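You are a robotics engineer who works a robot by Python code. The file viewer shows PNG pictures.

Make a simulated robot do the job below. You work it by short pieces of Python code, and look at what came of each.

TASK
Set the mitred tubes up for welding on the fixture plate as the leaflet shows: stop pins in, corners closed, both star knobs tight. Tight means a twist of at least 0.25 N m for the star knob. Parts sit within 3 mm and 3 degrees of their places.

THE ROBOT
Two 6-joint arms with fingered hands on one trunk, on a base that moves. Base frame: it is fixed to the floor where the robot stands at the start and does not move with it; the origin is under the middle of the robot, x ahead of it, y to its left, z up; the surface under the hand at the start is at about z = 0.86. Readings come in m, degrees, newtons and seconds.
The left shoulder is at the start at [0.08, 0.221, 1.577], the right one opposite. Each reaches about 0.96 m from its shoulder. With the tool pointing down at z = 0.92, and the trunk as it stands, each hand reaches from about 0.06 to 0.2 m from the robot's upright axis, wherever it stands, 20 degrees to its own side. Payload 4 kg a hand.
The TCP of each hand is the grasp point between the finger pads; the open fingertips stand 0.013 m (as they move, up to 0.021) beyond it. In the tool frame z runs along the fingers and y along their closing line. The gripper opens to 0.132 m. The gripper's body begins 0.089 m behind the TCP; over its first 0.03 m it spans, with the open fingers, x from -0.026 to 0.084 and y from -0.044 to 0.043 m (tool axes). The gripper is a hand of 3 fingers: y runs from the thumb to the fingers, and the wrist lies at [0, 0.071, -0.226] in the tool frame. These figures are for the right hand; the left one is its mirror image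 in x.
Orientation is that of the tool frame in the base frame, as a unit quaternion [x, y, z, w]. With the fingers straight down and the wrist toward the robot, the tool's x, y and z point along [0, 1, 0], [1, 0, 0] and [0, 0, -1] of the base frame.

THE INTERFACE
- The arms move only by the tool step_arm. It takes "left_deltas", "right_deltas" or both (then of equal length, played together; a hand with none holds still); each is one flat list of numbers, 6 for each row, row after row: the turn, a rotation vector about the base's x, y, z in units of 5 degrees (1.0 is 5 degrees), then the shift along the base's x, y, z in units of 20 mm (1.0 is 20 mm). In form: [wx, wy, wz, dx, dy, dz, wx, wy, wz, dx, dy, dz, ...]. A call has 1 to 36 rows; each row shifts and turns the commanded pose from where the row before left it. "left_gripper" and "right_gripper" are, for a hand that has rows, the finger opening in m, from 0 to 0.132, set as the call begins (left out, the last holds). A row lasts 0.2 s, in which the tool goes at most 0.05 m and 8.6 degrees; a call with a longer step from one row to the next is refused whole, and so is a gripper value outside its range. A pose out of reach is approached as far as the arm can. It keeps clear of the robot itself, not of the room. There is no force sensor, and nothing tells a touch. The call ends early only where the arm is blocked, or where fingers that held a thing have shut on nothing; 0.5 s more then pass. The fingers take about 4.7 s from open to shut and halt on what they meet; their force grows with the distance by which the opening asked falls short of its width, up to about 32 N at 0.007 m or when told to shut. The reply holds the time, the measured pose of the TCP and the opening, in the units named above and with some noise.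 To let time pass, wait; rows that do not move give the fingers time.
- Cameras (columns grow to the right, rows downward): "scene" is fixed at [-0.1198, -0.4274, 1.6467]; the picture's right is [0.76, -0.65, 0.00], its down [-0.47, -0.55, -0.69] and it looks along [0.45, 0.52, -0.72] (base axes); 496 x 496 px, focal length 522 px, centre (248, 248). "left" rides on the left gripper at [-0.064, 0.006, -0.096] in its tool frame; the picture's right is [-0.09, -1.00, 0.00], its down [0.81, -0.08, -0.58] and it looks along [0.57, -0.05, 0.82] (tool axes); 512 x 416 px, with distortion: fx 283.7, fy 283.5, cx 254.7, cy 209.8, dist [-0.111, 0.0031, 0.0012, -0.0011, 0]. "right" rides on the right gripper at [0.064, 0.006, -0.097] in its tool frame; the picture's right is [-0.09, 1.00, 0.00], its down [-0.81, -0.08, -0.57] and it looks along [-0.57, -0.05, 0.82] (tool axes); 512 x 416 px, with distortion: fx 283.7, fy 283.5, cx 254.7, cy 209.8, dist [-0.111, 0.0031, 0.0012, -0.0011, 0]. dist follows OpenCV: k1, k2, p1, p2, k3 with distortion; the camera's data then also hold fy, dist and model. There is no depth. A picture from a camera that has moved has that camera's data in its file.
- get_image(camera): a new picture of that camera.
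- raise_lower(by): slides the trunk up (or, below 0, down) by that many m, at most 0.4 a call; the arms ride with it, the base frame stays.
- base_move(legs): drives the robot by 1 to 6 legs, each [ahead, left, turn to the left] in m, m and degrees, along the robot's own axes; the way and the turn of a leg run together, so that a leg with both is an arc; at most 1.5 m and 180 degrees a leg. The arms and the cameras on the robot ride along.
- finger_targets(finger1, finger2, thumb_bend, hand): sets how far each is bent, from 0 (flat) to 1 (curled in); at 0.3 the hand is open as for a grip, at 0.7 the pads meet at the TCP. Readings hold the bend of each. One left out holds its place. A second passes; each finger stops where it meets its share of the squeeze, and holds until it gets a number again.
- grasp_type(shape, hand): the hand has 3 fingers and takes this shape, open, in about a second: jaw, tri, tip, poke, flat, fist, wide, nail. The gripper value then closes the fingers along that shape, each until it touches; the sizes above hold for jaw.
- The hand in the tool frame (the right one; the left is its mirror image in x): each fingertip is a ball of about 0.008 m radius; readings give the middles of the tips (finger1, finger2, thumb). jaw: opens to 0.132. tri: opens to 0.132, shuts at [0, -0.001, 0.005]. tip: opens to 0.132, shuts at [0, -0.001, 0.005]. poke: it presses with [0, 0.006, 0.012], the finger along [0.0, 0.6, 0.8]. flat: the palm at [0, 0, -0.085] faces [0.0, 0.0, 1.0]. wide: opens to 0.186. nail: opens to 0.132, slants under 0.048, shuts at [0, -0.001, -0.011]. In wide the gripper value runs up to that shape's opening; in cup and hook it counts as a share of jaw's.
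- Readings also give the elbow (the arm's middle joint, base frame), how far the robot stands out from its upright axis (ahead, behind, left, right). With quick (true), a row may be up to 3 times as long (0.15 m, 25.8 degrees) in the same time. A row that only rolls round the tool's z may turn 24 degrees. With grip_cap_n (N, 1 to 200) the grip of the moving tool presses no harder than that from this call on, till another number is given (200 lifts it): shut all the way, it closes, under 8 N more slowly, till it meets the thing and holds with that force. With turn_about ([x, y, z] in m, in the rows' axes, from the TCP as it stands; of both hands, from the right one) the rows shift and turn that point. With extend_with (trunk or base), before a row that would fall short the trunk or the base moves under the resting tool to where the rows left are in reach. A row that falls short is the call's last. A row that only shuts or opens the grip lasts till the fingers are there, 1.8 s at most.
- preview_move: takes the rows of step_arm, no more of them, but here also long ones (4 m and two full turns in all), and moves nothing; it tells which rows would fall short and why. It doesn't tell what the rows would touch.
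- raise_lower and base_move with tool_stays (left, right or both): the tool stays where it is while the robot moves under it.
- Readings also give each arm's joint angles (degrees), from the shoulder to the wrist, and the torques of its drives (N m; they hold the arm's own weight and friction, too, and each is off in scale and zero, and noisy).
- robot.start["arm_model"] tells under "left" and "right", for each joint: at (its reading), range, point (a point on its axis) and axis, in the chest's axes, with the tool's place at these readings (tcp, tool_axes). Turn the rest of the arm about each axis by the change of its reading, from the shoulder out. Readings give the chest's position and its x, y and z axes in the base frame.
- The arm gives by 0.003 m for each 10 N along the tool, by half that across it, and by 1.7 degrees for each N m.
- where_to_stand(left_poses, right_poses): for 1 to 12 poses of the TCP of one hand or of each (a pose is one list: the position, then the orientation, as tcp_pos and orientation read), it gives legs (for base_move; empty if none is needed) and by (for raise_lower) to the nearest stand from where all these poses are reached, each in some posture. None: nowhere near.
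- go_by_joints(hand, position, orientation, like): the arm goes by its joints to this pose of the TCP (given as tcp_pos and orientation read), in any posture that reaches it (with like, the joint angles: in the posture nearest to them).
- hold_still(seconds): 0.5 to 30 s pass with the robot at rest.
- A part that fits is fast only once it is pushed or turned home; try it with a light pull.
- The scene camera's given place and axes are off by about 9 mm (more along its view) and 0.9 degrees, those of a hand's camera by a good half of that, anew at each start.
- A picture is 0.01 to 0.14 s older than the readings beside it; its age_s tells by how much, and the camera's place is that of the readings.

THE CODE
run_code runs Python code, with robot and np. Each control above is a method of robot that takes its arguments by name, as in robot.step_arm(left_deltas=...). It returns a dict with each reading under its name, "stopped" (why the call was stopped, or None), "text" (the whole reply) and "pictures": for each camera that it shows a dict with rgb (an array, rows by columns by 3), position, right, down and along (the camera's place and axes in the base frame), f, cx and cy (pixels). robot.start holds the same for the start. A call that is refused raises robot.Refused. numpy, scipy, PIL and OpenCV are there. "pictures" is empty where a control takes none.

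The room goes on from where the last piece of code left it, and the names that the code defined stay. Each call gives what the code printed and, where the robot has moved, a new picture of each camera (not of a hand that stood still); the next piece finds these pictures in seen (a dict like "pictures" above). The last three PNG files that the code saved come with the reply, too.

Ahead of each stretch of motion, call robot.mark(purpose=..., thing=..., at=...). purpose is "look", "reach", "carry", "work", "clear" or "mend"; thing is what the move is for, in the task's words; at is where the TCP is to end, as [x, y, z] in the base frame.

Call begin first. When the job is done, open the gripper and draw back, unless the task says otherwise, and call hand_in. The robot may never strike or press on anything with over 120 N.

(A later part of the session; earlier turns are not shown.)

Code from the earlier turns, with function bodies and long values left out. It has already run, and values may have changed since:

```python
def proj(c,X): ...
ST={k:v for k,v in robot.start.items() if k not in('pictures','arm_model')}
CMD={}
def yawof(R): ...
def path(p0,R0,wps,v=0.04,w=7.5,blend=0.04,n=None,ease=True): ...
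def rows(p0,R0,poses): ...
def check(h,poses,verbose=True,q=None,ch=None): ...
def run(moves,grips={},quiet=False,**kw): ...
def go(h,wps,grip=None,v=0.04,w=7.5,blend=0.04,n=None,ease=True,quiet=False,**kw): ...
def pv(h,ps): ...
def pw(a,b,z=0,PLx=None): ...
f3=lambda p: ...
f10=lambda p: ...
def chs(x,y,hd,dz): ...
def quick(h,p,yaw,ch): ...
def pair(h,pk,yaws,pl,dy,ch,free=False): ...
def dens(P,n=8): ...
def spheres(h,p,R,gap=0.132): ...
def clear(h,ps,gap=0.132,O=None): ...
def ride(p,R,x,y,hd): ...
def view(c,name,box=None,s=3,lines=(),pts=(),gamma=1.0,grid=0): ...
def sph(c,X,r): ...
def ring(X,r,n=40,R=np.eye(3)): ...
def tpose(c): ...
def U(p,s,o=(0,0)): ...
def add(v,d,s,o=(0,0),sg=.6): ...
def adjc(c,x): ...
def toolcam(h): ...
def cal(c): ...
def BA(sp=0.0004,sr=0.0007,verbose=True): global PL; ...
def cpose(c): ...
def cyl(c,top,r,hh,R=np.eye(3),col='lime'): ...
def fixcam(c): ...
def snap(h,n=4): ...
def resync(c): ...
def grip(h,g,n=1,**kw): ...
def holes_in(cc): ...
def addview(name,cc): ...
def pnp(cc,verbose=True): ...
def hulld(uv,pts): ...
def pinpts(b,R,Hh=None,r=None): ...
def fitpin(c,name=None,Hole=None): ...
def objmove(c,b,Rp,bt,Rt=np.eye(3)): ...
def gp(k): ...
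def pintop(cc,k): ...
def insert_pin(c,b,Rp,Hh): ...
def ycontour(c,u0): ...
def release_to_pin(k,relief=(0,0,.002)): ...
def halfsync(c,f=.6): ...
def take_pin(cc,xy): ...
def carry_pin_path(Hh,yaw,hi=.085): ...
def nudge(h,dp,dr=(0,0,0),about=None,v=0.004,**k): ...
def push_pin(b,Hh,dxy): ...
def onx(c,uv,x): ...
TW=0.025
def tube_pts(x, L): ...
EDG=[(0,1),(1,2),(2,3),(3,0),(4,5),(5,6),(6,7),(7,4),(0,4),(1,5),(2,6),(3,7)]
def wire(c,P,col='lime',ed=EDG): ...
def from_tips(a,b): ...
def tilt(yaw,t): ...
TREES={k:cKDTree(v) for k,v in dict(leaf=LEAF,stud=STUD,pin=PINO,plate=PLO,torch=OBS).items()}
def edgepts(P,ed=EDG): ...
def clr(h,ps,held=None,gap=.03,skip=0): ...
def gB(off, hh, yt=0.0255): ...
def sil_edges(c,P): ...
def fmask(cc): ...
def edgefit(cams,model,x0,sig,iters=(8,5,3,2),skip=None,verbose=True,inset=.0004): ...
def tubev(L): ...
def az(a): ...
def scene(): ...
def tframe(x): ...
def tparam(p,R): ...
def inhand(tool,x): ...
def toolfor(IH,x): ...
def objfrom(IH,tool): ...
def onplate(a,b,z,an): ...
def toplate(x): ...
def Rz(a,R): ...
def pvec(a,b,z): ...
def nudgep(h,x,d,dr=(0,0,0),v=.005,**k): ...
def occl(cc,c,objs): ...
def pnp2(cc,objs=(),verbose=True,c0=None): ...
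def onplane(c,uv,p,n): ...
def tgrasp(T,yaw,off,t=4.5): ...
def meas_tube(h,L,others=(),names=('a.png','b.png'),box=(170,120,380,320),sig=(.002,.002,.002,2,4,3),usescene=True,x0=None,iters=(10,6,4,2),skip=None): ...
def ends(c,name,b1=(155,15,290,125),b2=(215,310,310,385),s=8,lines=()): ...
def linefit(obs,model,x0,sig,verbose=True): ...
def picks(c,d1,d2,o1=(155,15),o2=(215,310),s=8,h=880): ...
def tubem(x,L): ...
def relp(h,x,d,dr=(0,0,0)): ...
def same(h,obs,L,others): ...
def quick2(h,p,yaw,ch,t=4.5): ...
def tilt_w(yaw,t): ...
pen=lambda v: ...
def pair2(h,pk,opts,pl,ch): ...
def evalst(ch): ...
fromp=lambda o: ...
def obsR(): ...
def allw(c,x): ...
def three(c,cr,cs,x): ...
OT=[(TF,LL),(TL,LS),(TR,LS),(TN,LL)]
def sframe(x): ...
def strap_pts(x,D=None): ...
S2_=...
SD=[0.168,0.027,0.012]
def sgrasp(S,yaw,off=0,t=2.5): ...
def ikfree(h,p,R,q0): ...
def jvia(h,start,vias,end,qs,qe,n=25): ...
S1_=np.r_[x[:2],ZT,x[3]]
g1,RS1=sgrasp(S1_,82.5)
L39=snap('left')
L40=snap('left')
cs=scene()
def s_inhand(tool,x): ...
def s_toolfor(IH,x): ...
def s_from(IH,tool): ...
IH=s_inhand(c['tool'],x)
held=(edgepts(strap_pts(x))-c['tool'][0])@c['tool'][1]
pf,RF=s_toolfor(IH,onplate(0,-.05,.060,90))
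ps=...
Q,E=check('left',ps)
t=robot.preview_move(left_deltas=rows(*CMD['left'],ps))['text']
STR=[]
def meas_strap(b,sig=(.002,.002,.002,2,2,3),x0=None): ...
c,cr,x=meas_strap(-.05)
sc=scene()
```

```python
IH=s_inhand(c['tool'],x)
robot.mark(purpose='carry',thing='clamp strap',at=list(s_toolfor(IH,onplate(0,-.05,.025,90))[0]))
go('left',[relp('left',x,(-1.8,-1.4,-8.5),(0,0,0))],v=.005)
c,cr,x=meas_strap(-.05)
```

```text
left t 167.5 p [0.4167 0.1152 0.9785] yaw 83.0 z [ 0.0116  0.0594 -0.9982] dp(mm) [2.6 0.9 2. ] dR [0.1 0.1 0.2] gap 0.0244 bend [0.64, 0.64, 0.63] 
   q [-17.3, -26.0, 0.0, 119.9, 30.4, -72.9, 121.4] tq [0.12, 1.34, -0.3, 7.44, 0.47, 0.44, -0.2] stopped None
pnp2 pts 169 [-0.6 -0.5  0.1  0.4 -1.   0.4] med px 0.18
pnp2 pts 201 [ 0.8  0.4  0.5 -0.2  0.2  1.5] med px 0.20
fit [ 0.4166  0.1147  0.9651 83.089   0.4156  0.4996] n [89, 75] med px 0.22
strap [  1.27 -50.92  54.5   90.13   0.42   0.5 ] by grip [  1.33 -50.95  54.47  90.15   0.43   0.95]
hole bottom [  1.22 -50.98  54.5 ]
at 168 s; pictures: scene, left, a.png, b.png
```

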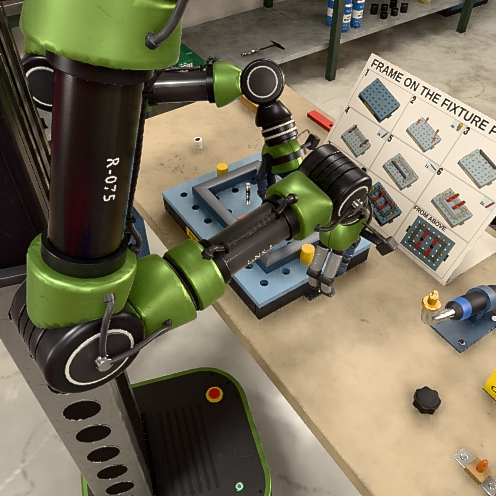

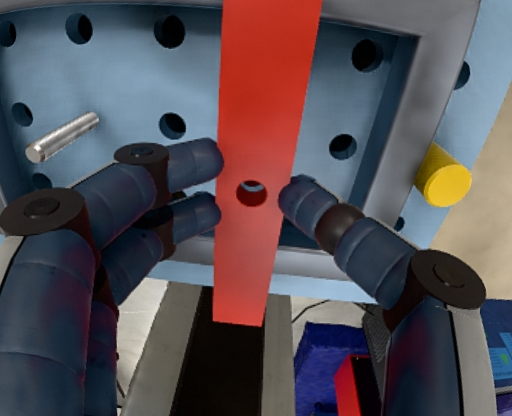

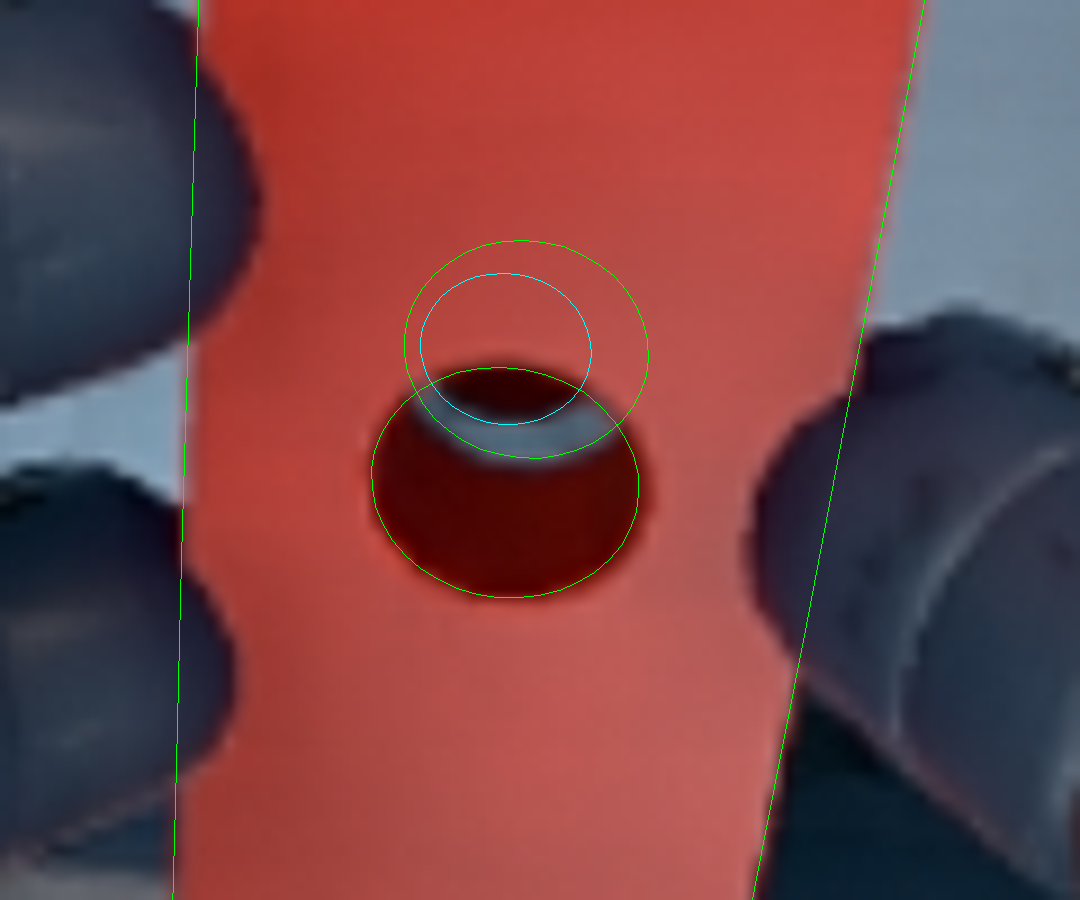

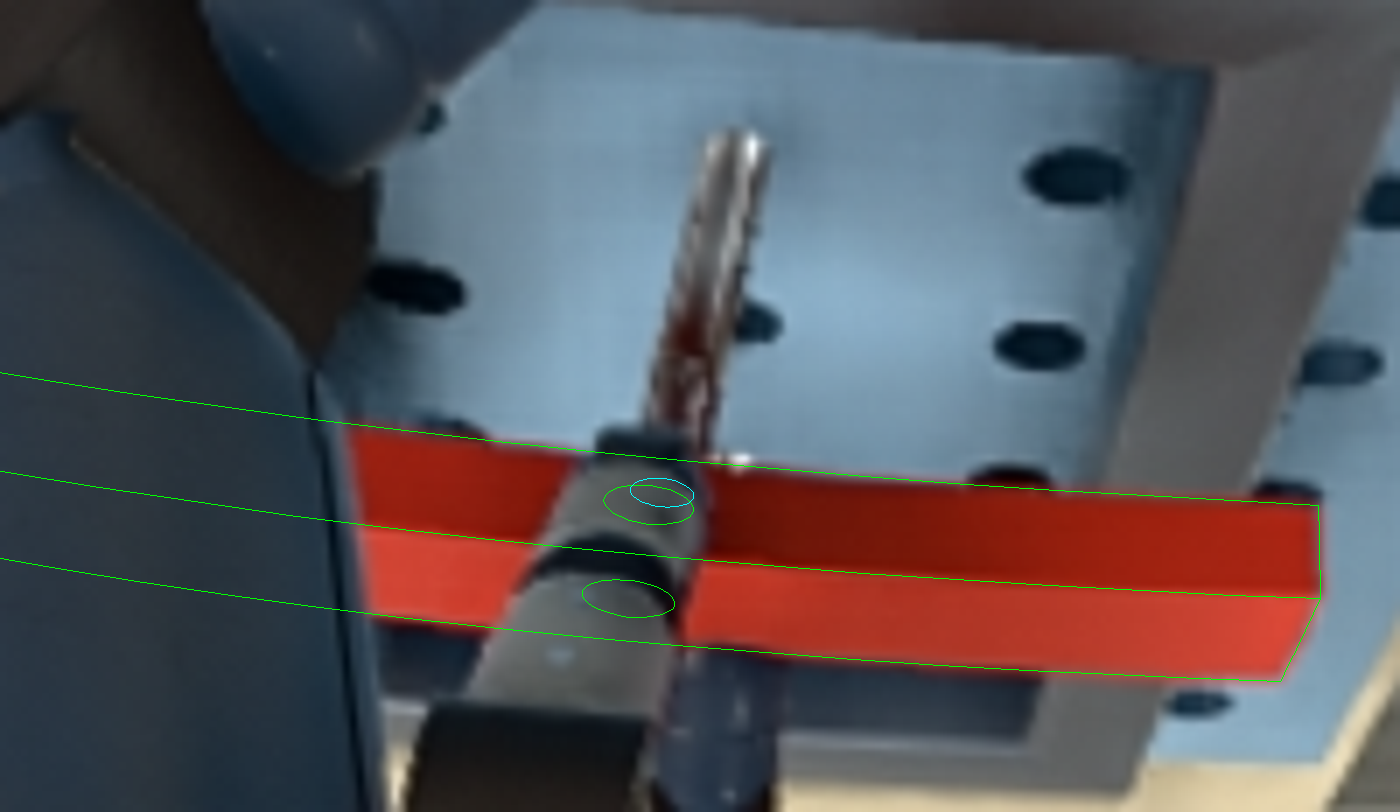

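```python
go('left',[relp('left',x,(-1.3,.9,-1)),relp('left',x,(-1.3,.9,-6.5))],v=.003,blend=.001)
c,cr,x=meas_strap(-.05)
```

```text
left t 168.8 p [0.4149 0.1163 0.9722] yaw 83.1 z [ 0.0136  0.0592 -0.9982] dp(mm) [2.  1.  2.2] dR [ 0.1 -0.   0.3] gap 0.0242 bend [0.64, 0.64, 0.63] 
   q [-17.3, -26.4, 0.0, 118.9, 30.6, -71.8, 120.8] tq [-0.04, 0.73, -0.06, 7.32, 0.59, 0.29, -0.1] stopped None
pnp2 pts 164 [-0.7 -0.2 -0.4  0.4 -0.5 -0.7] med px 0.18
pnp2 pts 193 [0.8 0.3 0.4 0.3 0.3 1.8] med px 0.20
fit [ 0.415   0.1163  0.9583 83.1273  0.12    0.1923] n [89, 85] med px 0.19
strap [ -0.49 -49.59  47.75  90.17   0.12   0.19] by grip [ -0.76 -49.63  47.58  90.16   0.34   0.94]
hole bottom [ -0.5  -49.61  47.75]
at 169 s; pictures: scene, left, a.png, b.png
```

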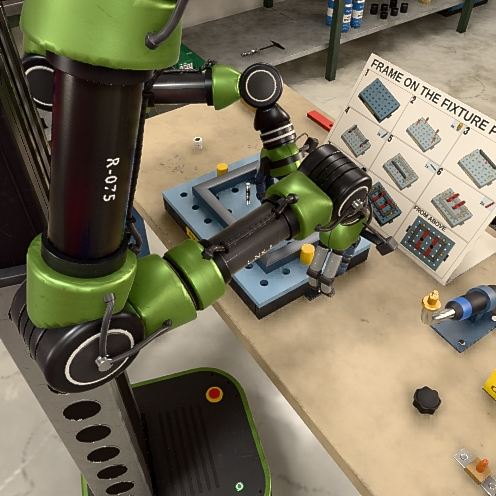

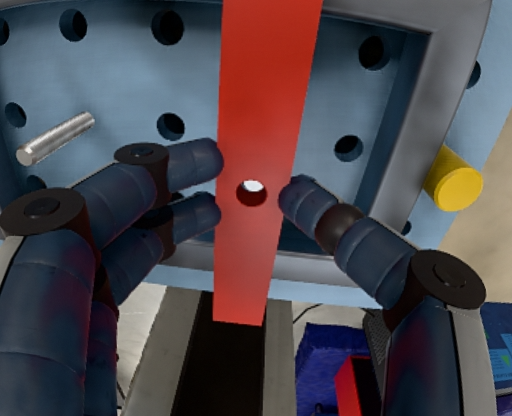

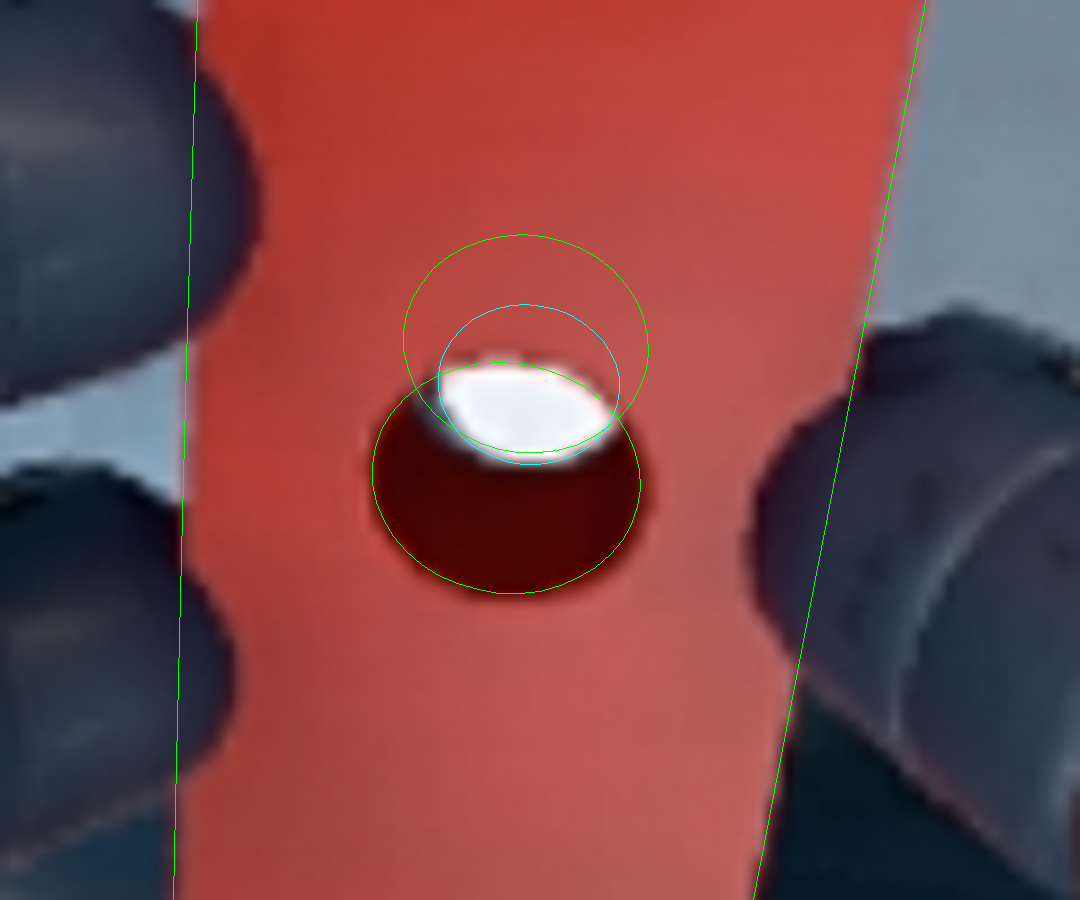

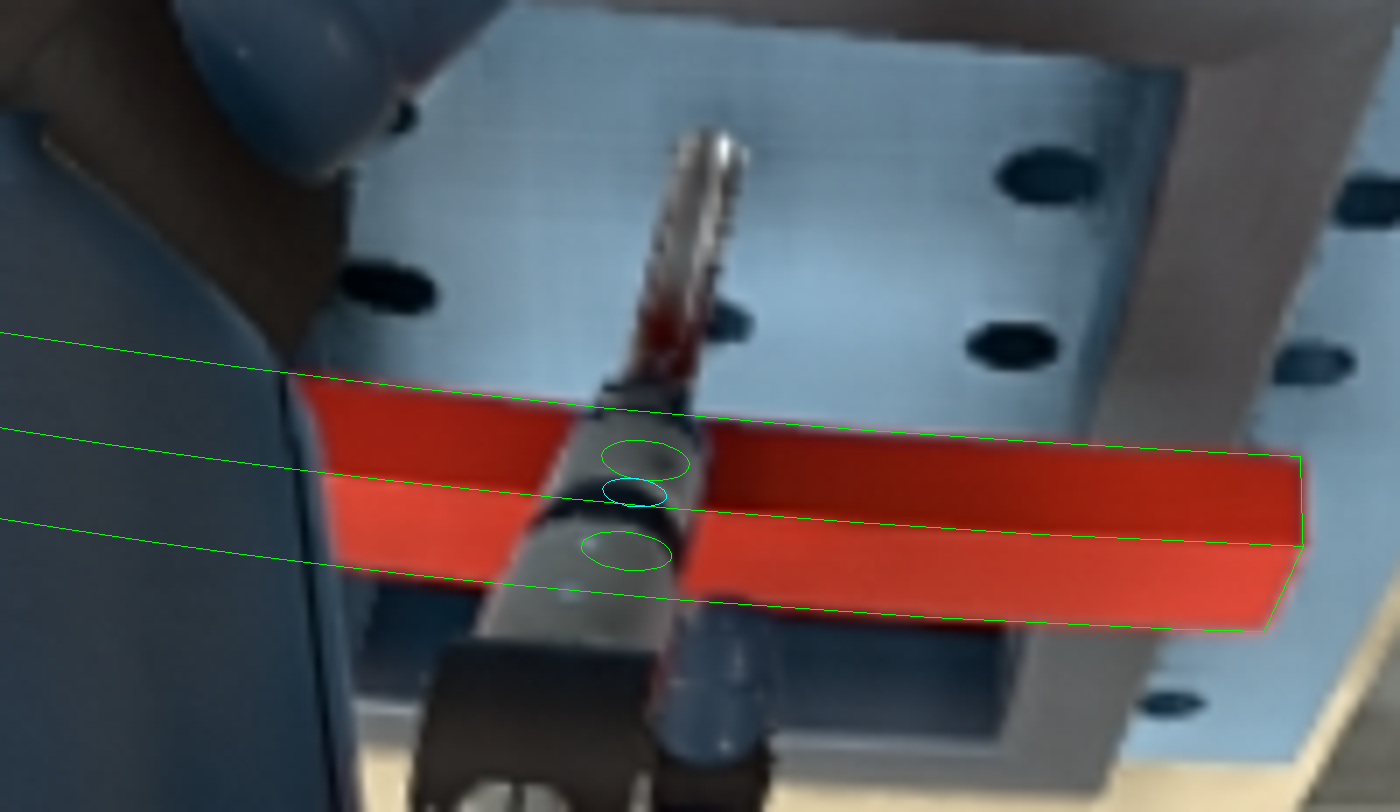

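```python
go('left',[relp('left',x,(.3,-.1,-22.6))],v=.006)
c,cr,x=meas_strap(-.05)
```

```text
left t 170.3 p [0.4142 0.1151 0.9503] yaw 82.9 z [ 0.0117  0.0593 -0.9982] dp(mm) [ 1.  -0.1  2.9] dR [0.1 0.1 0.1] gap 0.0242 bend [0.64, 0.64, 0.63] 
   q [-17.5, -25.9, 0.0, 114.9, 31.2, -68.7, 119.0] tq [0.2, 1.36, 0.02, 7.54, 0.47, 0.31, -0.09] stopped None
pnp2 pts 111 [-0.1  0.4 -0.7  0.3 -0.6  2.1] med px 0.19
pnp2 pts 193 [0.9 0.3 0.4 0.2 0.  1.6] med px 0.19
fit [ 0.4147  0.1155  0.9361 83.0649  0.257   0.3544] n [88, 97] med px 0.19
strap [ -0.73 -50.42  25.53  90.11   0.26   0.35] by grip [ -0.67 -50.43  25.54  90.1    0.46   0.96]
hole bottom [ -0.76 -50.45  25.53]
at 170 s; pictures: scene, left, a.png, b.png
```

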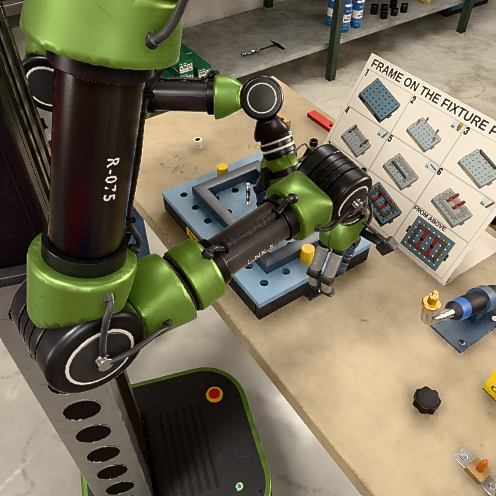

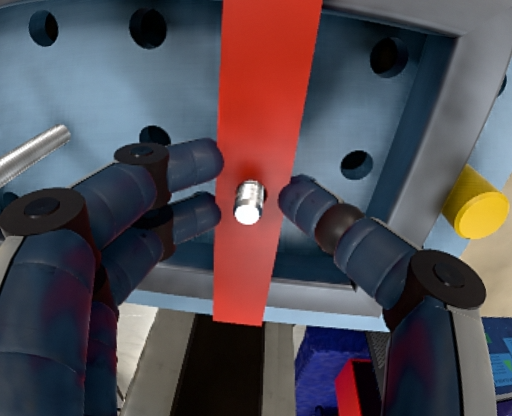

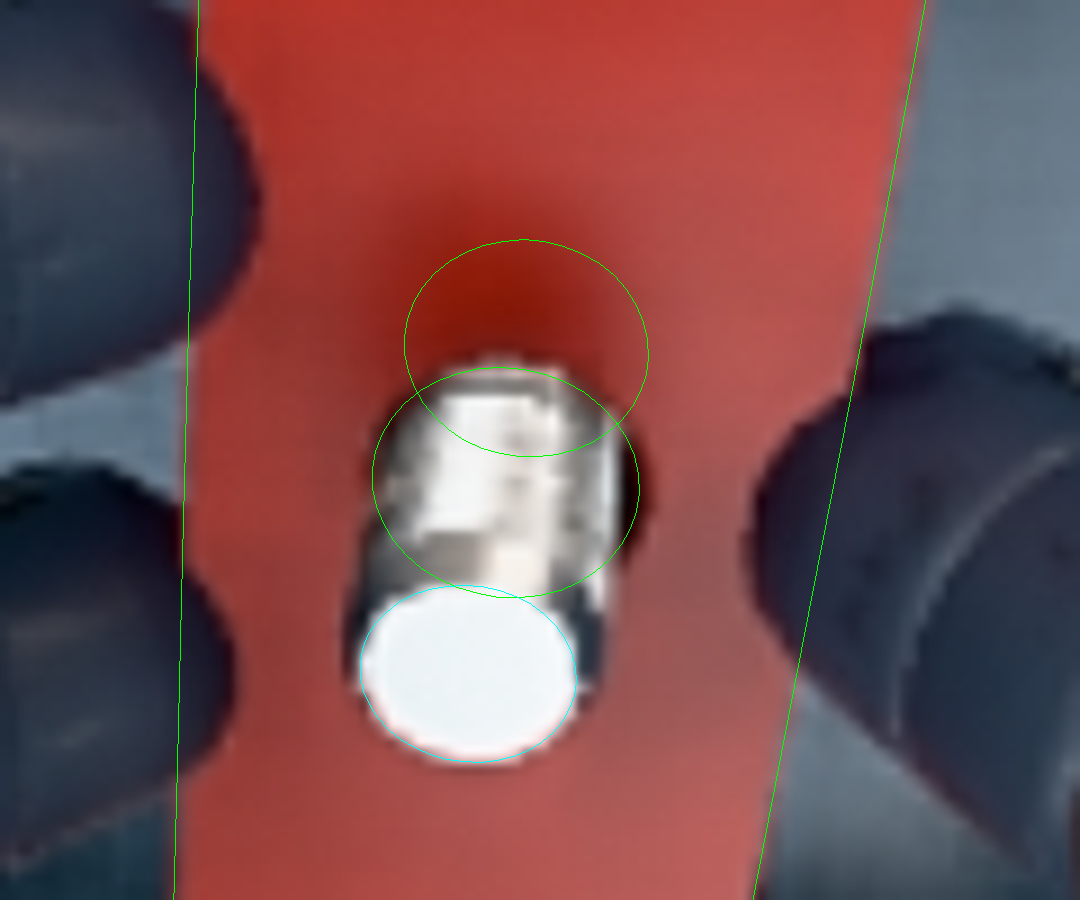

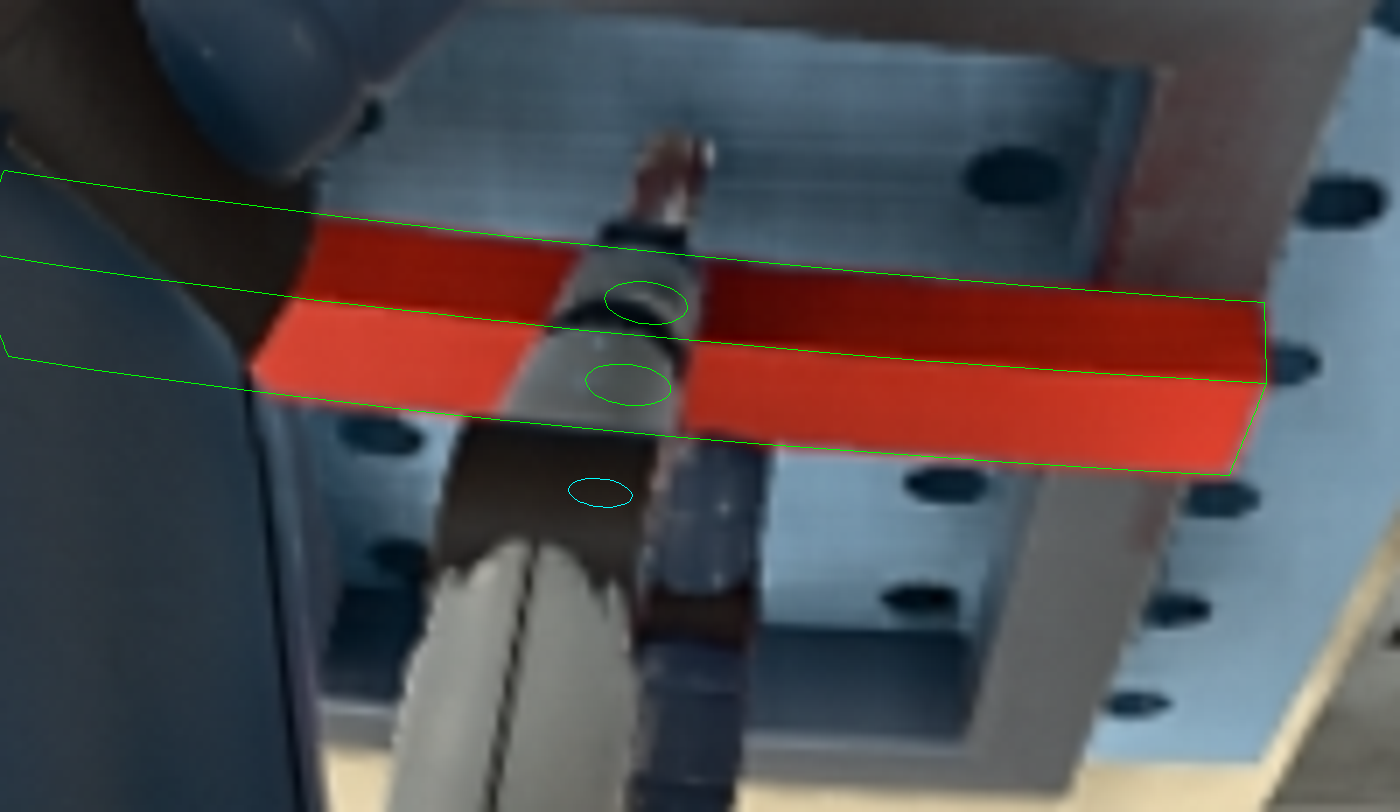

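```python
robot.mark(purpose='clear',thing='clamp strap',at=list(CMD['left'][0]+[0,0,.07]))
go('left',[relp('left',x,(0,0,-.5))],grip=.042,n=6)
c,cr,x=meas_strap(-.05,x0=x)
```

```text
left t 172.4 p [0.4138 0.1147 0.9485] yaw 83.0 z [ 0.0138  0.0612 -0.998 ] dp(mm) [ 0.6 -0.5  1.6] dR [ 0.3 -0.   0.2] gap 0.0414 bend [0.58, 0.57, 0.57] 
   q [-17.7, -25.9, 0.0, 114.6, 31.2, -68.3, 119.0] tq [0.6, 0.67, 0.07, 5.96, 0.33, 0.25, -0.2] stopped None
pnp2 pts 105 [-0.4  0.4 -0.7 -0.7  0.7  0.2] med px 0.16
pnp2 pts 208 [ 0.7  0.2  0.6 -0.  -0.2  1.4] med px 0.18
fit [ 0.4147  0.1153  0.9358 82.9897 -0.0772  0.4125] n [107, 84] med px 0.20
strap [ -0.71 -50.62  25.24  90.03  -0.08   0.41] by grip [ -1.53 -50.83  23.63  90.1    0.41   0.91]
hole bottom [ -0.7  -50.66  25.24]
at 172 s; pictures: scene, left, a.png, b.png
```

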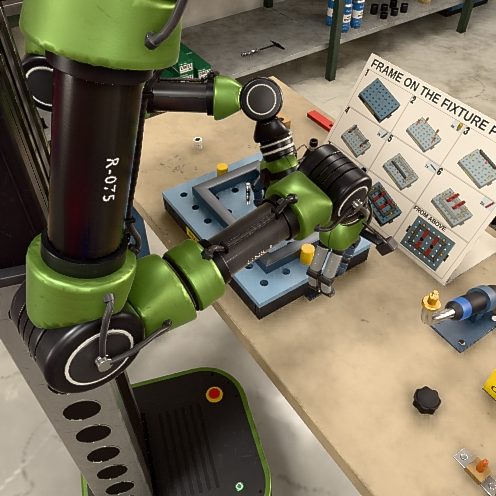

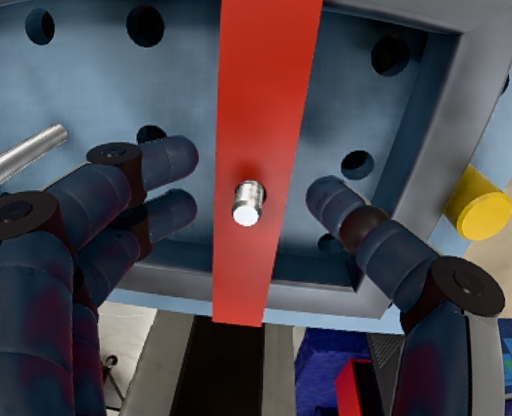

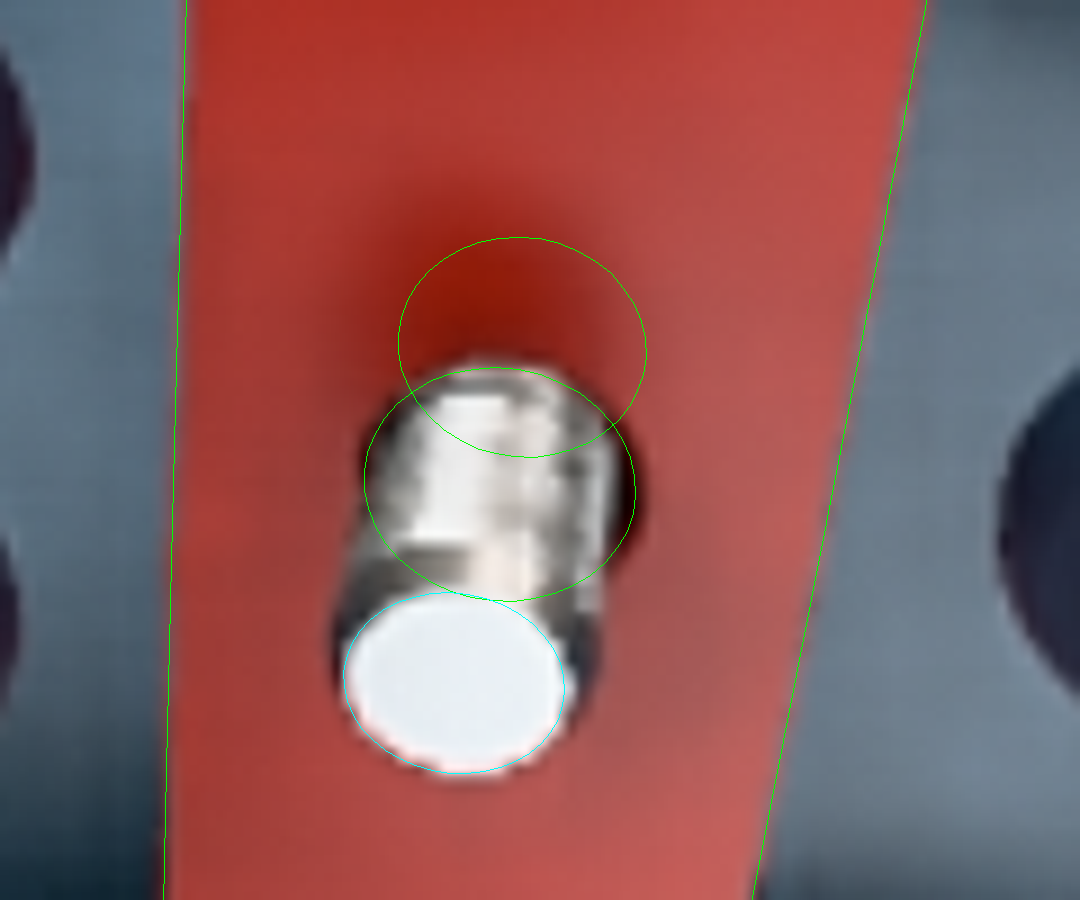

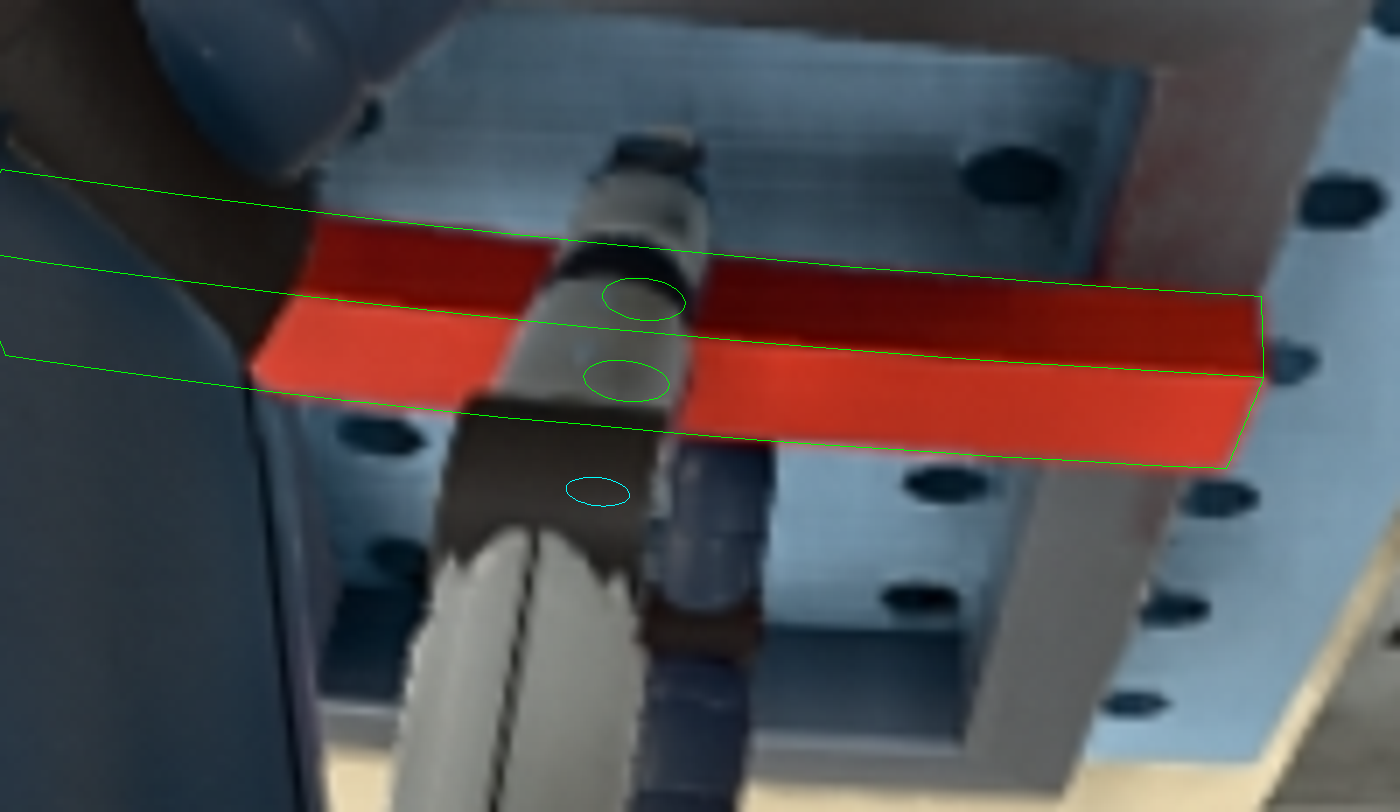

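```python
STR=[x.copy()]
print(list(TREES.keys()))
p0,R0_=CMD['left']
pg,Rg=sgrasp(S2_,173.4,t=3.5)
hov=pg+[0,0,.05]
wps=[(p0+[0,0,.07],R0_),(np.array([.52,.25,1.03]),tilt(115,3.5)),(np.array([.70,.35,1.0]),tilt(158,3.5)),(hov+[0,0,.04],Rg),(hov,Rg)]
ps=path(p0,R0_,wps,v=.04,w=7.5,blend=.06)
pv('left',ps); clr('left',ps,gap=.042)
Q,E=check('left',ps)
for (p,R),q in zip(ps,Q): print(np.round(p,3),round(yawof(R)),np.round(q))
```

```text
['leaf', 'stud', 'pin', 'plate', 'torch']
left n 18 maxerr 0.0 min [-17. -27.   0.  57.   8. -84. 119.] max [ 32.  23.   0. 127.  32. -44. 167.] end [ 28.  23.   0.  57.   8. -44. 166.]
max step (np.float64(7.365587611353086), np.float64(0.03928313392721639))
every row is in reach
left fingertips at the last pose, as now bent (base frame): [[0.8, 0.351, 0.922], [0.797, 0.328, 0.922], [0.856, 0.333, 0.919]]
{'leaf': 'hand 52@17', 'stud': 'hand 2@0', 'pin': 'hand 48@0', 'plate': 'hand 30@0', 'torch': 'hand 274@0'}
left n 18 maxerr 0.0 min [-17. -27.   0.  57.   8. -84. 119.] max [ 32.  23.   0. 127.  32. -44. 167.] end [ 28.  23.   0.  57.   8. -44. 166.]
[0.413 0.115 0.967] 83 [-17. -26.   0. 117.  31. -72. 119.]
[0.416 0.119 0.999] 83 [-15. -26.   0. 123.  31. -77. 121.]
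[0.432 0.138 1.016] 87 [ -9. -27.   0. 126.  31. -80. 121.]
[0.453 0.165 1.022] 95 [ -1. -27.   0. 127.  31. -81. 121.]
[0.477 0.196 1.025] 102 [  8. -26.   0. 127.  32. -83. 120.]
[0.502 0.225 1.027] 109 [ 16. -24.   0. 126.  32. -84. 120.]
[0.53  0.251 1.026] 117 [ 22. -21.   0. 124.  31. -84. 122.]
[0.558 0.271 1.023] 124 [ 26. -17.   0. 121.  30. -83. 125.]
[0.589 0.288 1.019] 131 [ 28. -13.   0. 117.  28. -80. 129.]
[0.62  0.305 1.013] 139 [ 30.  -9.   0. 112.  26. -78. 134.]
[0.65  0.322 1.008] 146 [ 32.  -5.   0. 107.  24. -74. 139.]
[0.682 0.336 1.002] 154 [ 32.  -1.   0. 102.  21. -71. 145.]
[0.715 0.344 0.995] 160 [ 32.   4.   0.  95.  17. -67. 151.]
[0.752 0.344 0.985] 164 [ 31.   9.   0.  87.  14. -63. 156.]
[0.788 0.34  0.974] 169 [ 29.  15.   0.  78.  11. -58. 161.]
[0.813 0.338 0.962] 173 [ 28.  19.   0.  70.   8. -53. 167.]
[0.826 0.336 0.935] 173 [ 28.  22.   0.  60.   8. -47. 167.]
[0.826 0.336 0.923] 173 [ 28.  23.   0.  57.   8. -44. 166.]
at 172 s; pictures: scene
```

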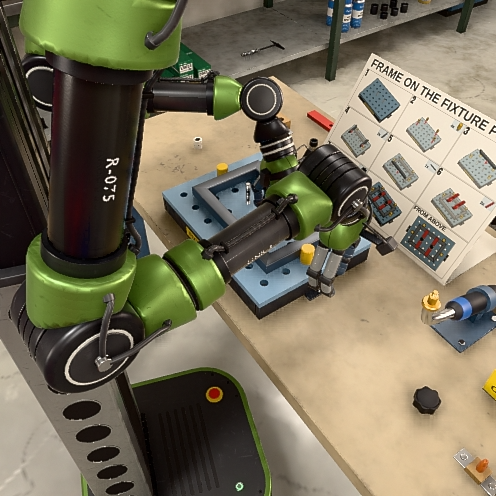

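```python
robot.mark(purpose='reach',thing='second clamp strap',at=list(pg))
run({'left':ps})
cc=snap('left'); c=cal(cc); cs=scene()
x0=np.r_[S2_[:4],0,0] if len(S2_)==4 else np.array(S2_)
print(x0)
x=edgefit([c],strap_pts,x0,(.006,.006,.0003,4,.01,.01),iters=(10,6,4,2))
view(c,'a.png',None,2,wire(c,strap_pts(x))+[proj(c,ring(np.r_[x[:2],x[2]+.012],.006))])
```

```text
left t 176.5 p [0.8279 0.3376 0.9233] yaw 173.4 z [-0.0661  0.008  -0.9978] dp(mm) [1.4 1.6 0.1] dR [0.1 0.3 0. ] gap 0.0419 bend [0.58, 0.57, 0.57] 
   q [28.2, 22.0, 0.0, 59.4, 8.3, -45.8, 166.1] tq [0.57, 15.02, -0.22, 6.39, 0.01, 0.48, -0.18] stopped None
[  0.8262   0.3361   0.8606 173.3784   0.       0.    ]
fit [  0.8271   0.3366   0.8605 173.3504   0.       0.    ] n [113] med px 0.18
at 177 s; pictures: scene, left, a.png
```

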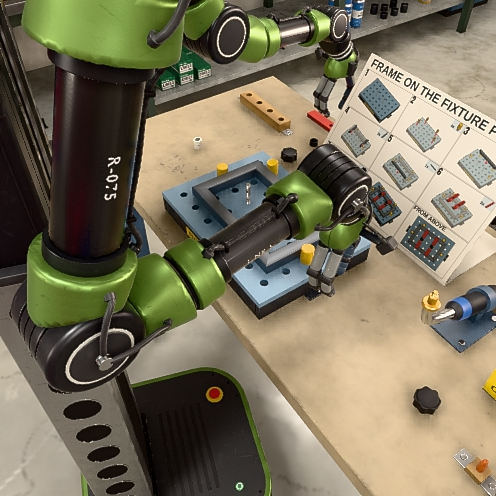

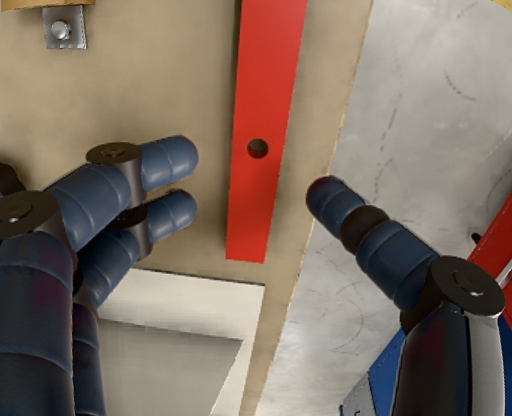

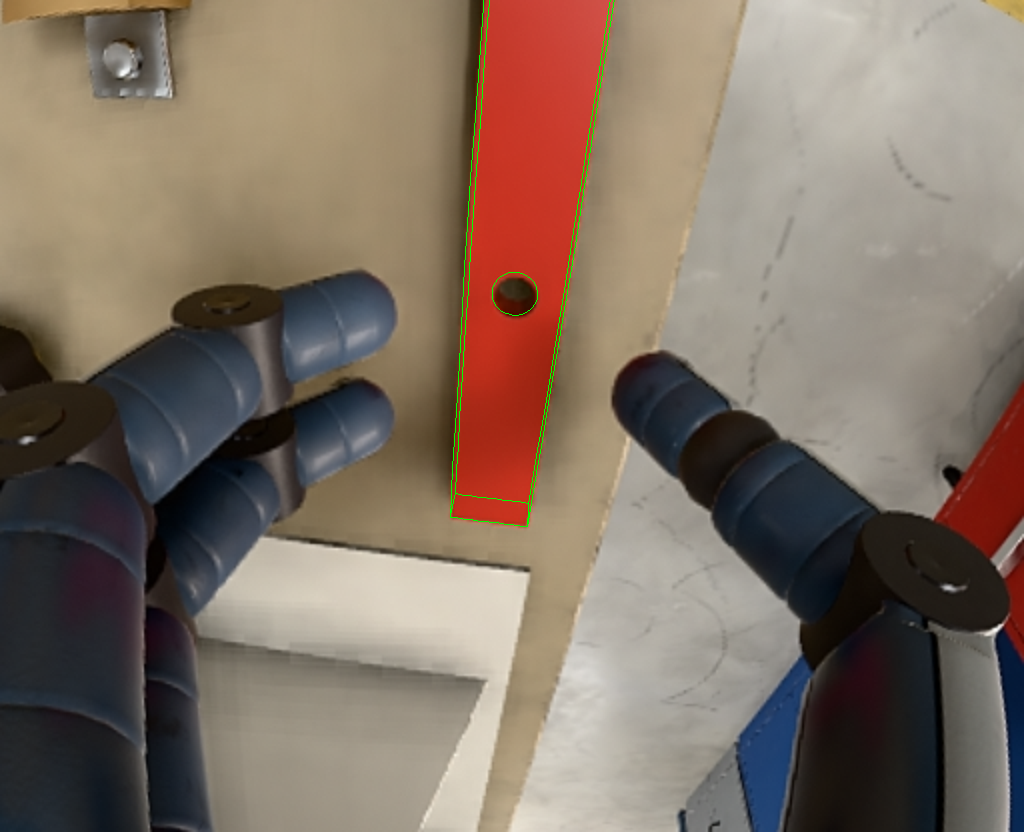

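```python
S2_=x[:4].copy()
pg,Rg=sgrasp(S2_,173.35,t=3.5); pg=pg+[0,0,.0022]
go('left',[(pg-[.0007,.0008,0],Rg)],v=.015)
cc=snap('left'); c=cal(cc)
x=edgefit([c],strap_pts,np.r_[S2_,0,0],(.003,.003,.002,2,.3,.3),iters=(8,4,2))
print('tcp above strap bottom',(c['tool'][0][2]-x[2])*1e3,'in hand',s_inhand(c['tool'],x)[0]*1e3,'prev',IH[0]*1e3)
print([k for k in ST.keys()]); print(ST.get('left_fingertips'))
view(c,'a.png',None,2,wire(c,strap_pts(x))+[proj(c,ring(np.r_[x[:2],x[2]+.012],.006))])
```

```text
left t 178.3 p [0.8268 0.3365 0.8768] yaw 173.3 z [-0.0647  0.0066 -0.9979] dp(mm) [0.1 0.7 1.4] dR [-0.   0.2 -0.1] gap 0.0414 bend [0.58, 0.57, 0.58] 
   q [28.0, 26.0, 0.0, 44.6, 10.2, -35.0, 163.7] tq [0.72, 14.99, -0.09, 5.41, -0.13, 0.27, -0.14] stopped None
fit [  0.8255   0.3369   0.8609 173.2343  -0.0283   0.0001] n [109] med px 0.20
tcp above strap bottom 15.852677588420573 in hand [-0.529   0.8914  9.9304] prev [-0.53   -0.2319  7.5391]
['stopped', 't', 'left_tcp_pos', 'left_orientation', 'left_finger_gap', 'left_shape', 'left_bend', 'left_fingertips', 'left_joint angles', 'left_joint torques', 'left_elbow', 'right_tcp_pos', 'right_orientation', 'right_finger_gap', 'right_shape', 'right_bend', 'right_fingertips', 'right_joint angles', 'right_joint torques', 'right_elbow', 'trunk travel left (down, up)', 'robot x, y, heading', 'stands out', 'chest position', 'chest axes', "right joints allow a turn about the tool's z of", "left joints allow a turn about the tool's z of"]
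[[-0.0125, 0.0296, 0.0051], [0.0125, 0.0286, 0.0051], [-0.0006, -0.0295, 0.0035]]
at 178 s; pictures: scene, left, a.png
```

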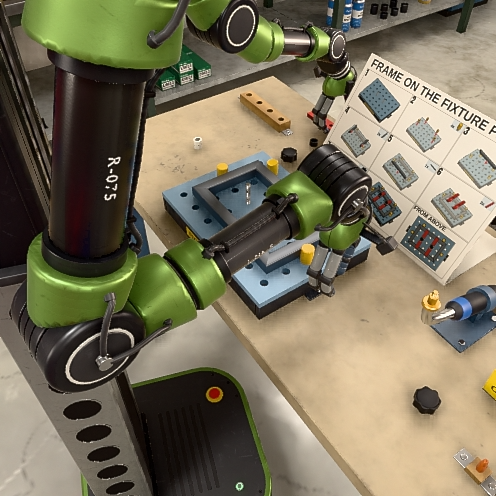

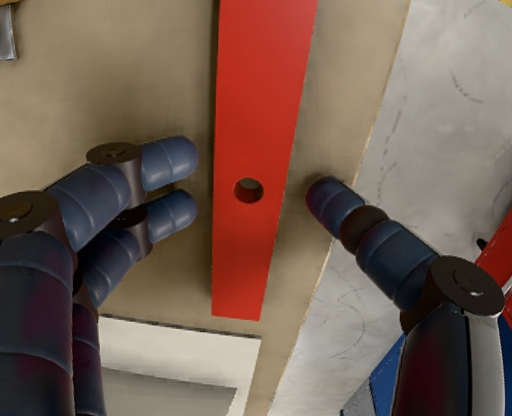

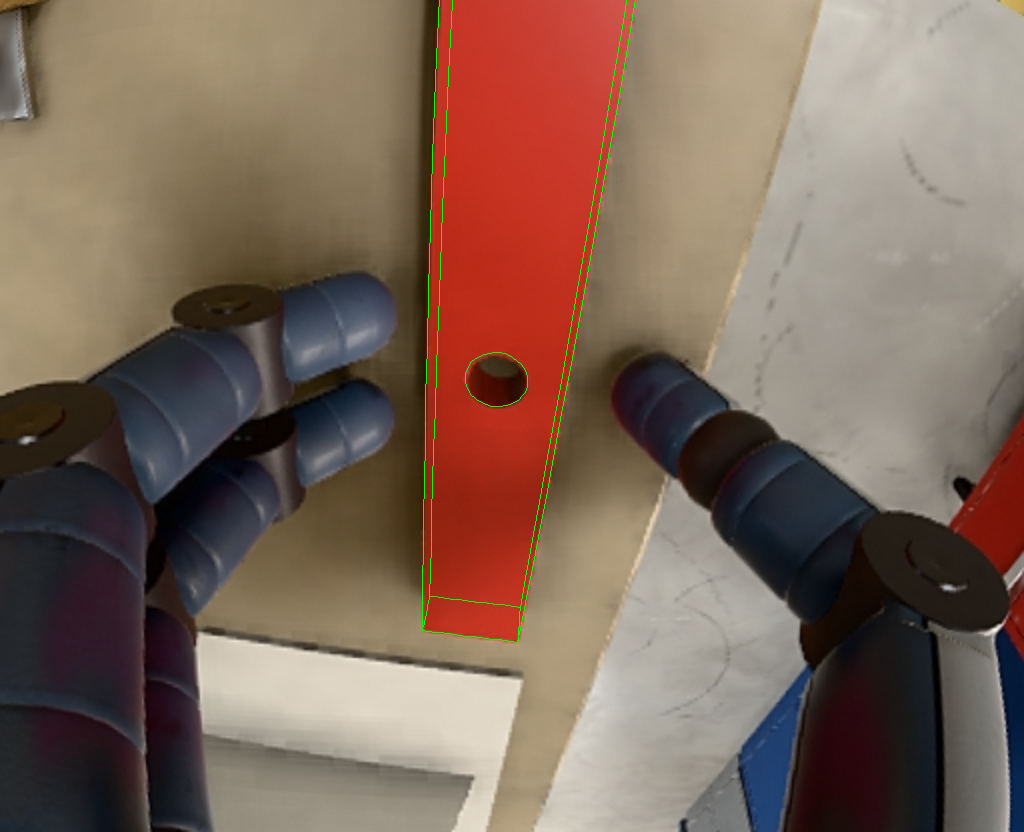

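```python
p,R=CMD['left']
run({'left':[(p+[-.0008,0,-.0009],R)]*6},{'left':.017})
cc=snap('left'); c=cal(cc)
x=edgefit([c],strap_pts,x,(.003,.003,.002,2,2,3),iters=(8,4,2))
print('in hand',s_inhand(c['tool'],x)[0]*1e3,'prev',IH[0]*1e3, ST['left_fingertips'])
view(c,'a.png',None,2,wire(c,strap_pts(x))+[proj(c,ring(np.r_[x[:2],x[2]+.012],.006))])
```

```text
left t 180.2 p [0.8269 0.3355 0.875 ] yaw 173.3 z [-0.0661  0.0081 -0.9978] dp(mm) [ 1.  -0.3  0.5] dR [ 0.1  0.3 -0.1] gap 0.0265 bend [0.64, 0.64, 0.62] 
   q [28.1, 25.9, 0.0, 44.5, 10.3, -34.9, 163.6] tq [0.64, 16.5, 0.04, 6.1, -0.13, 0.36, -0.17] stopped None
fit [  0.8261   0.3354   0.861  173.2066  -0.0742   0.4463] n [90] med px 0.22
in hand [0.2298 0.1896 7.9918] prev [-0.53   -0.2319  7.5391] [[-0.0126, 0.0186, 0.004], [0.0122, 0.0191, 0.0032], [0.0005, -0.0174, 0.0021]]
at 180 s; pictures: scene, left, a.png
```

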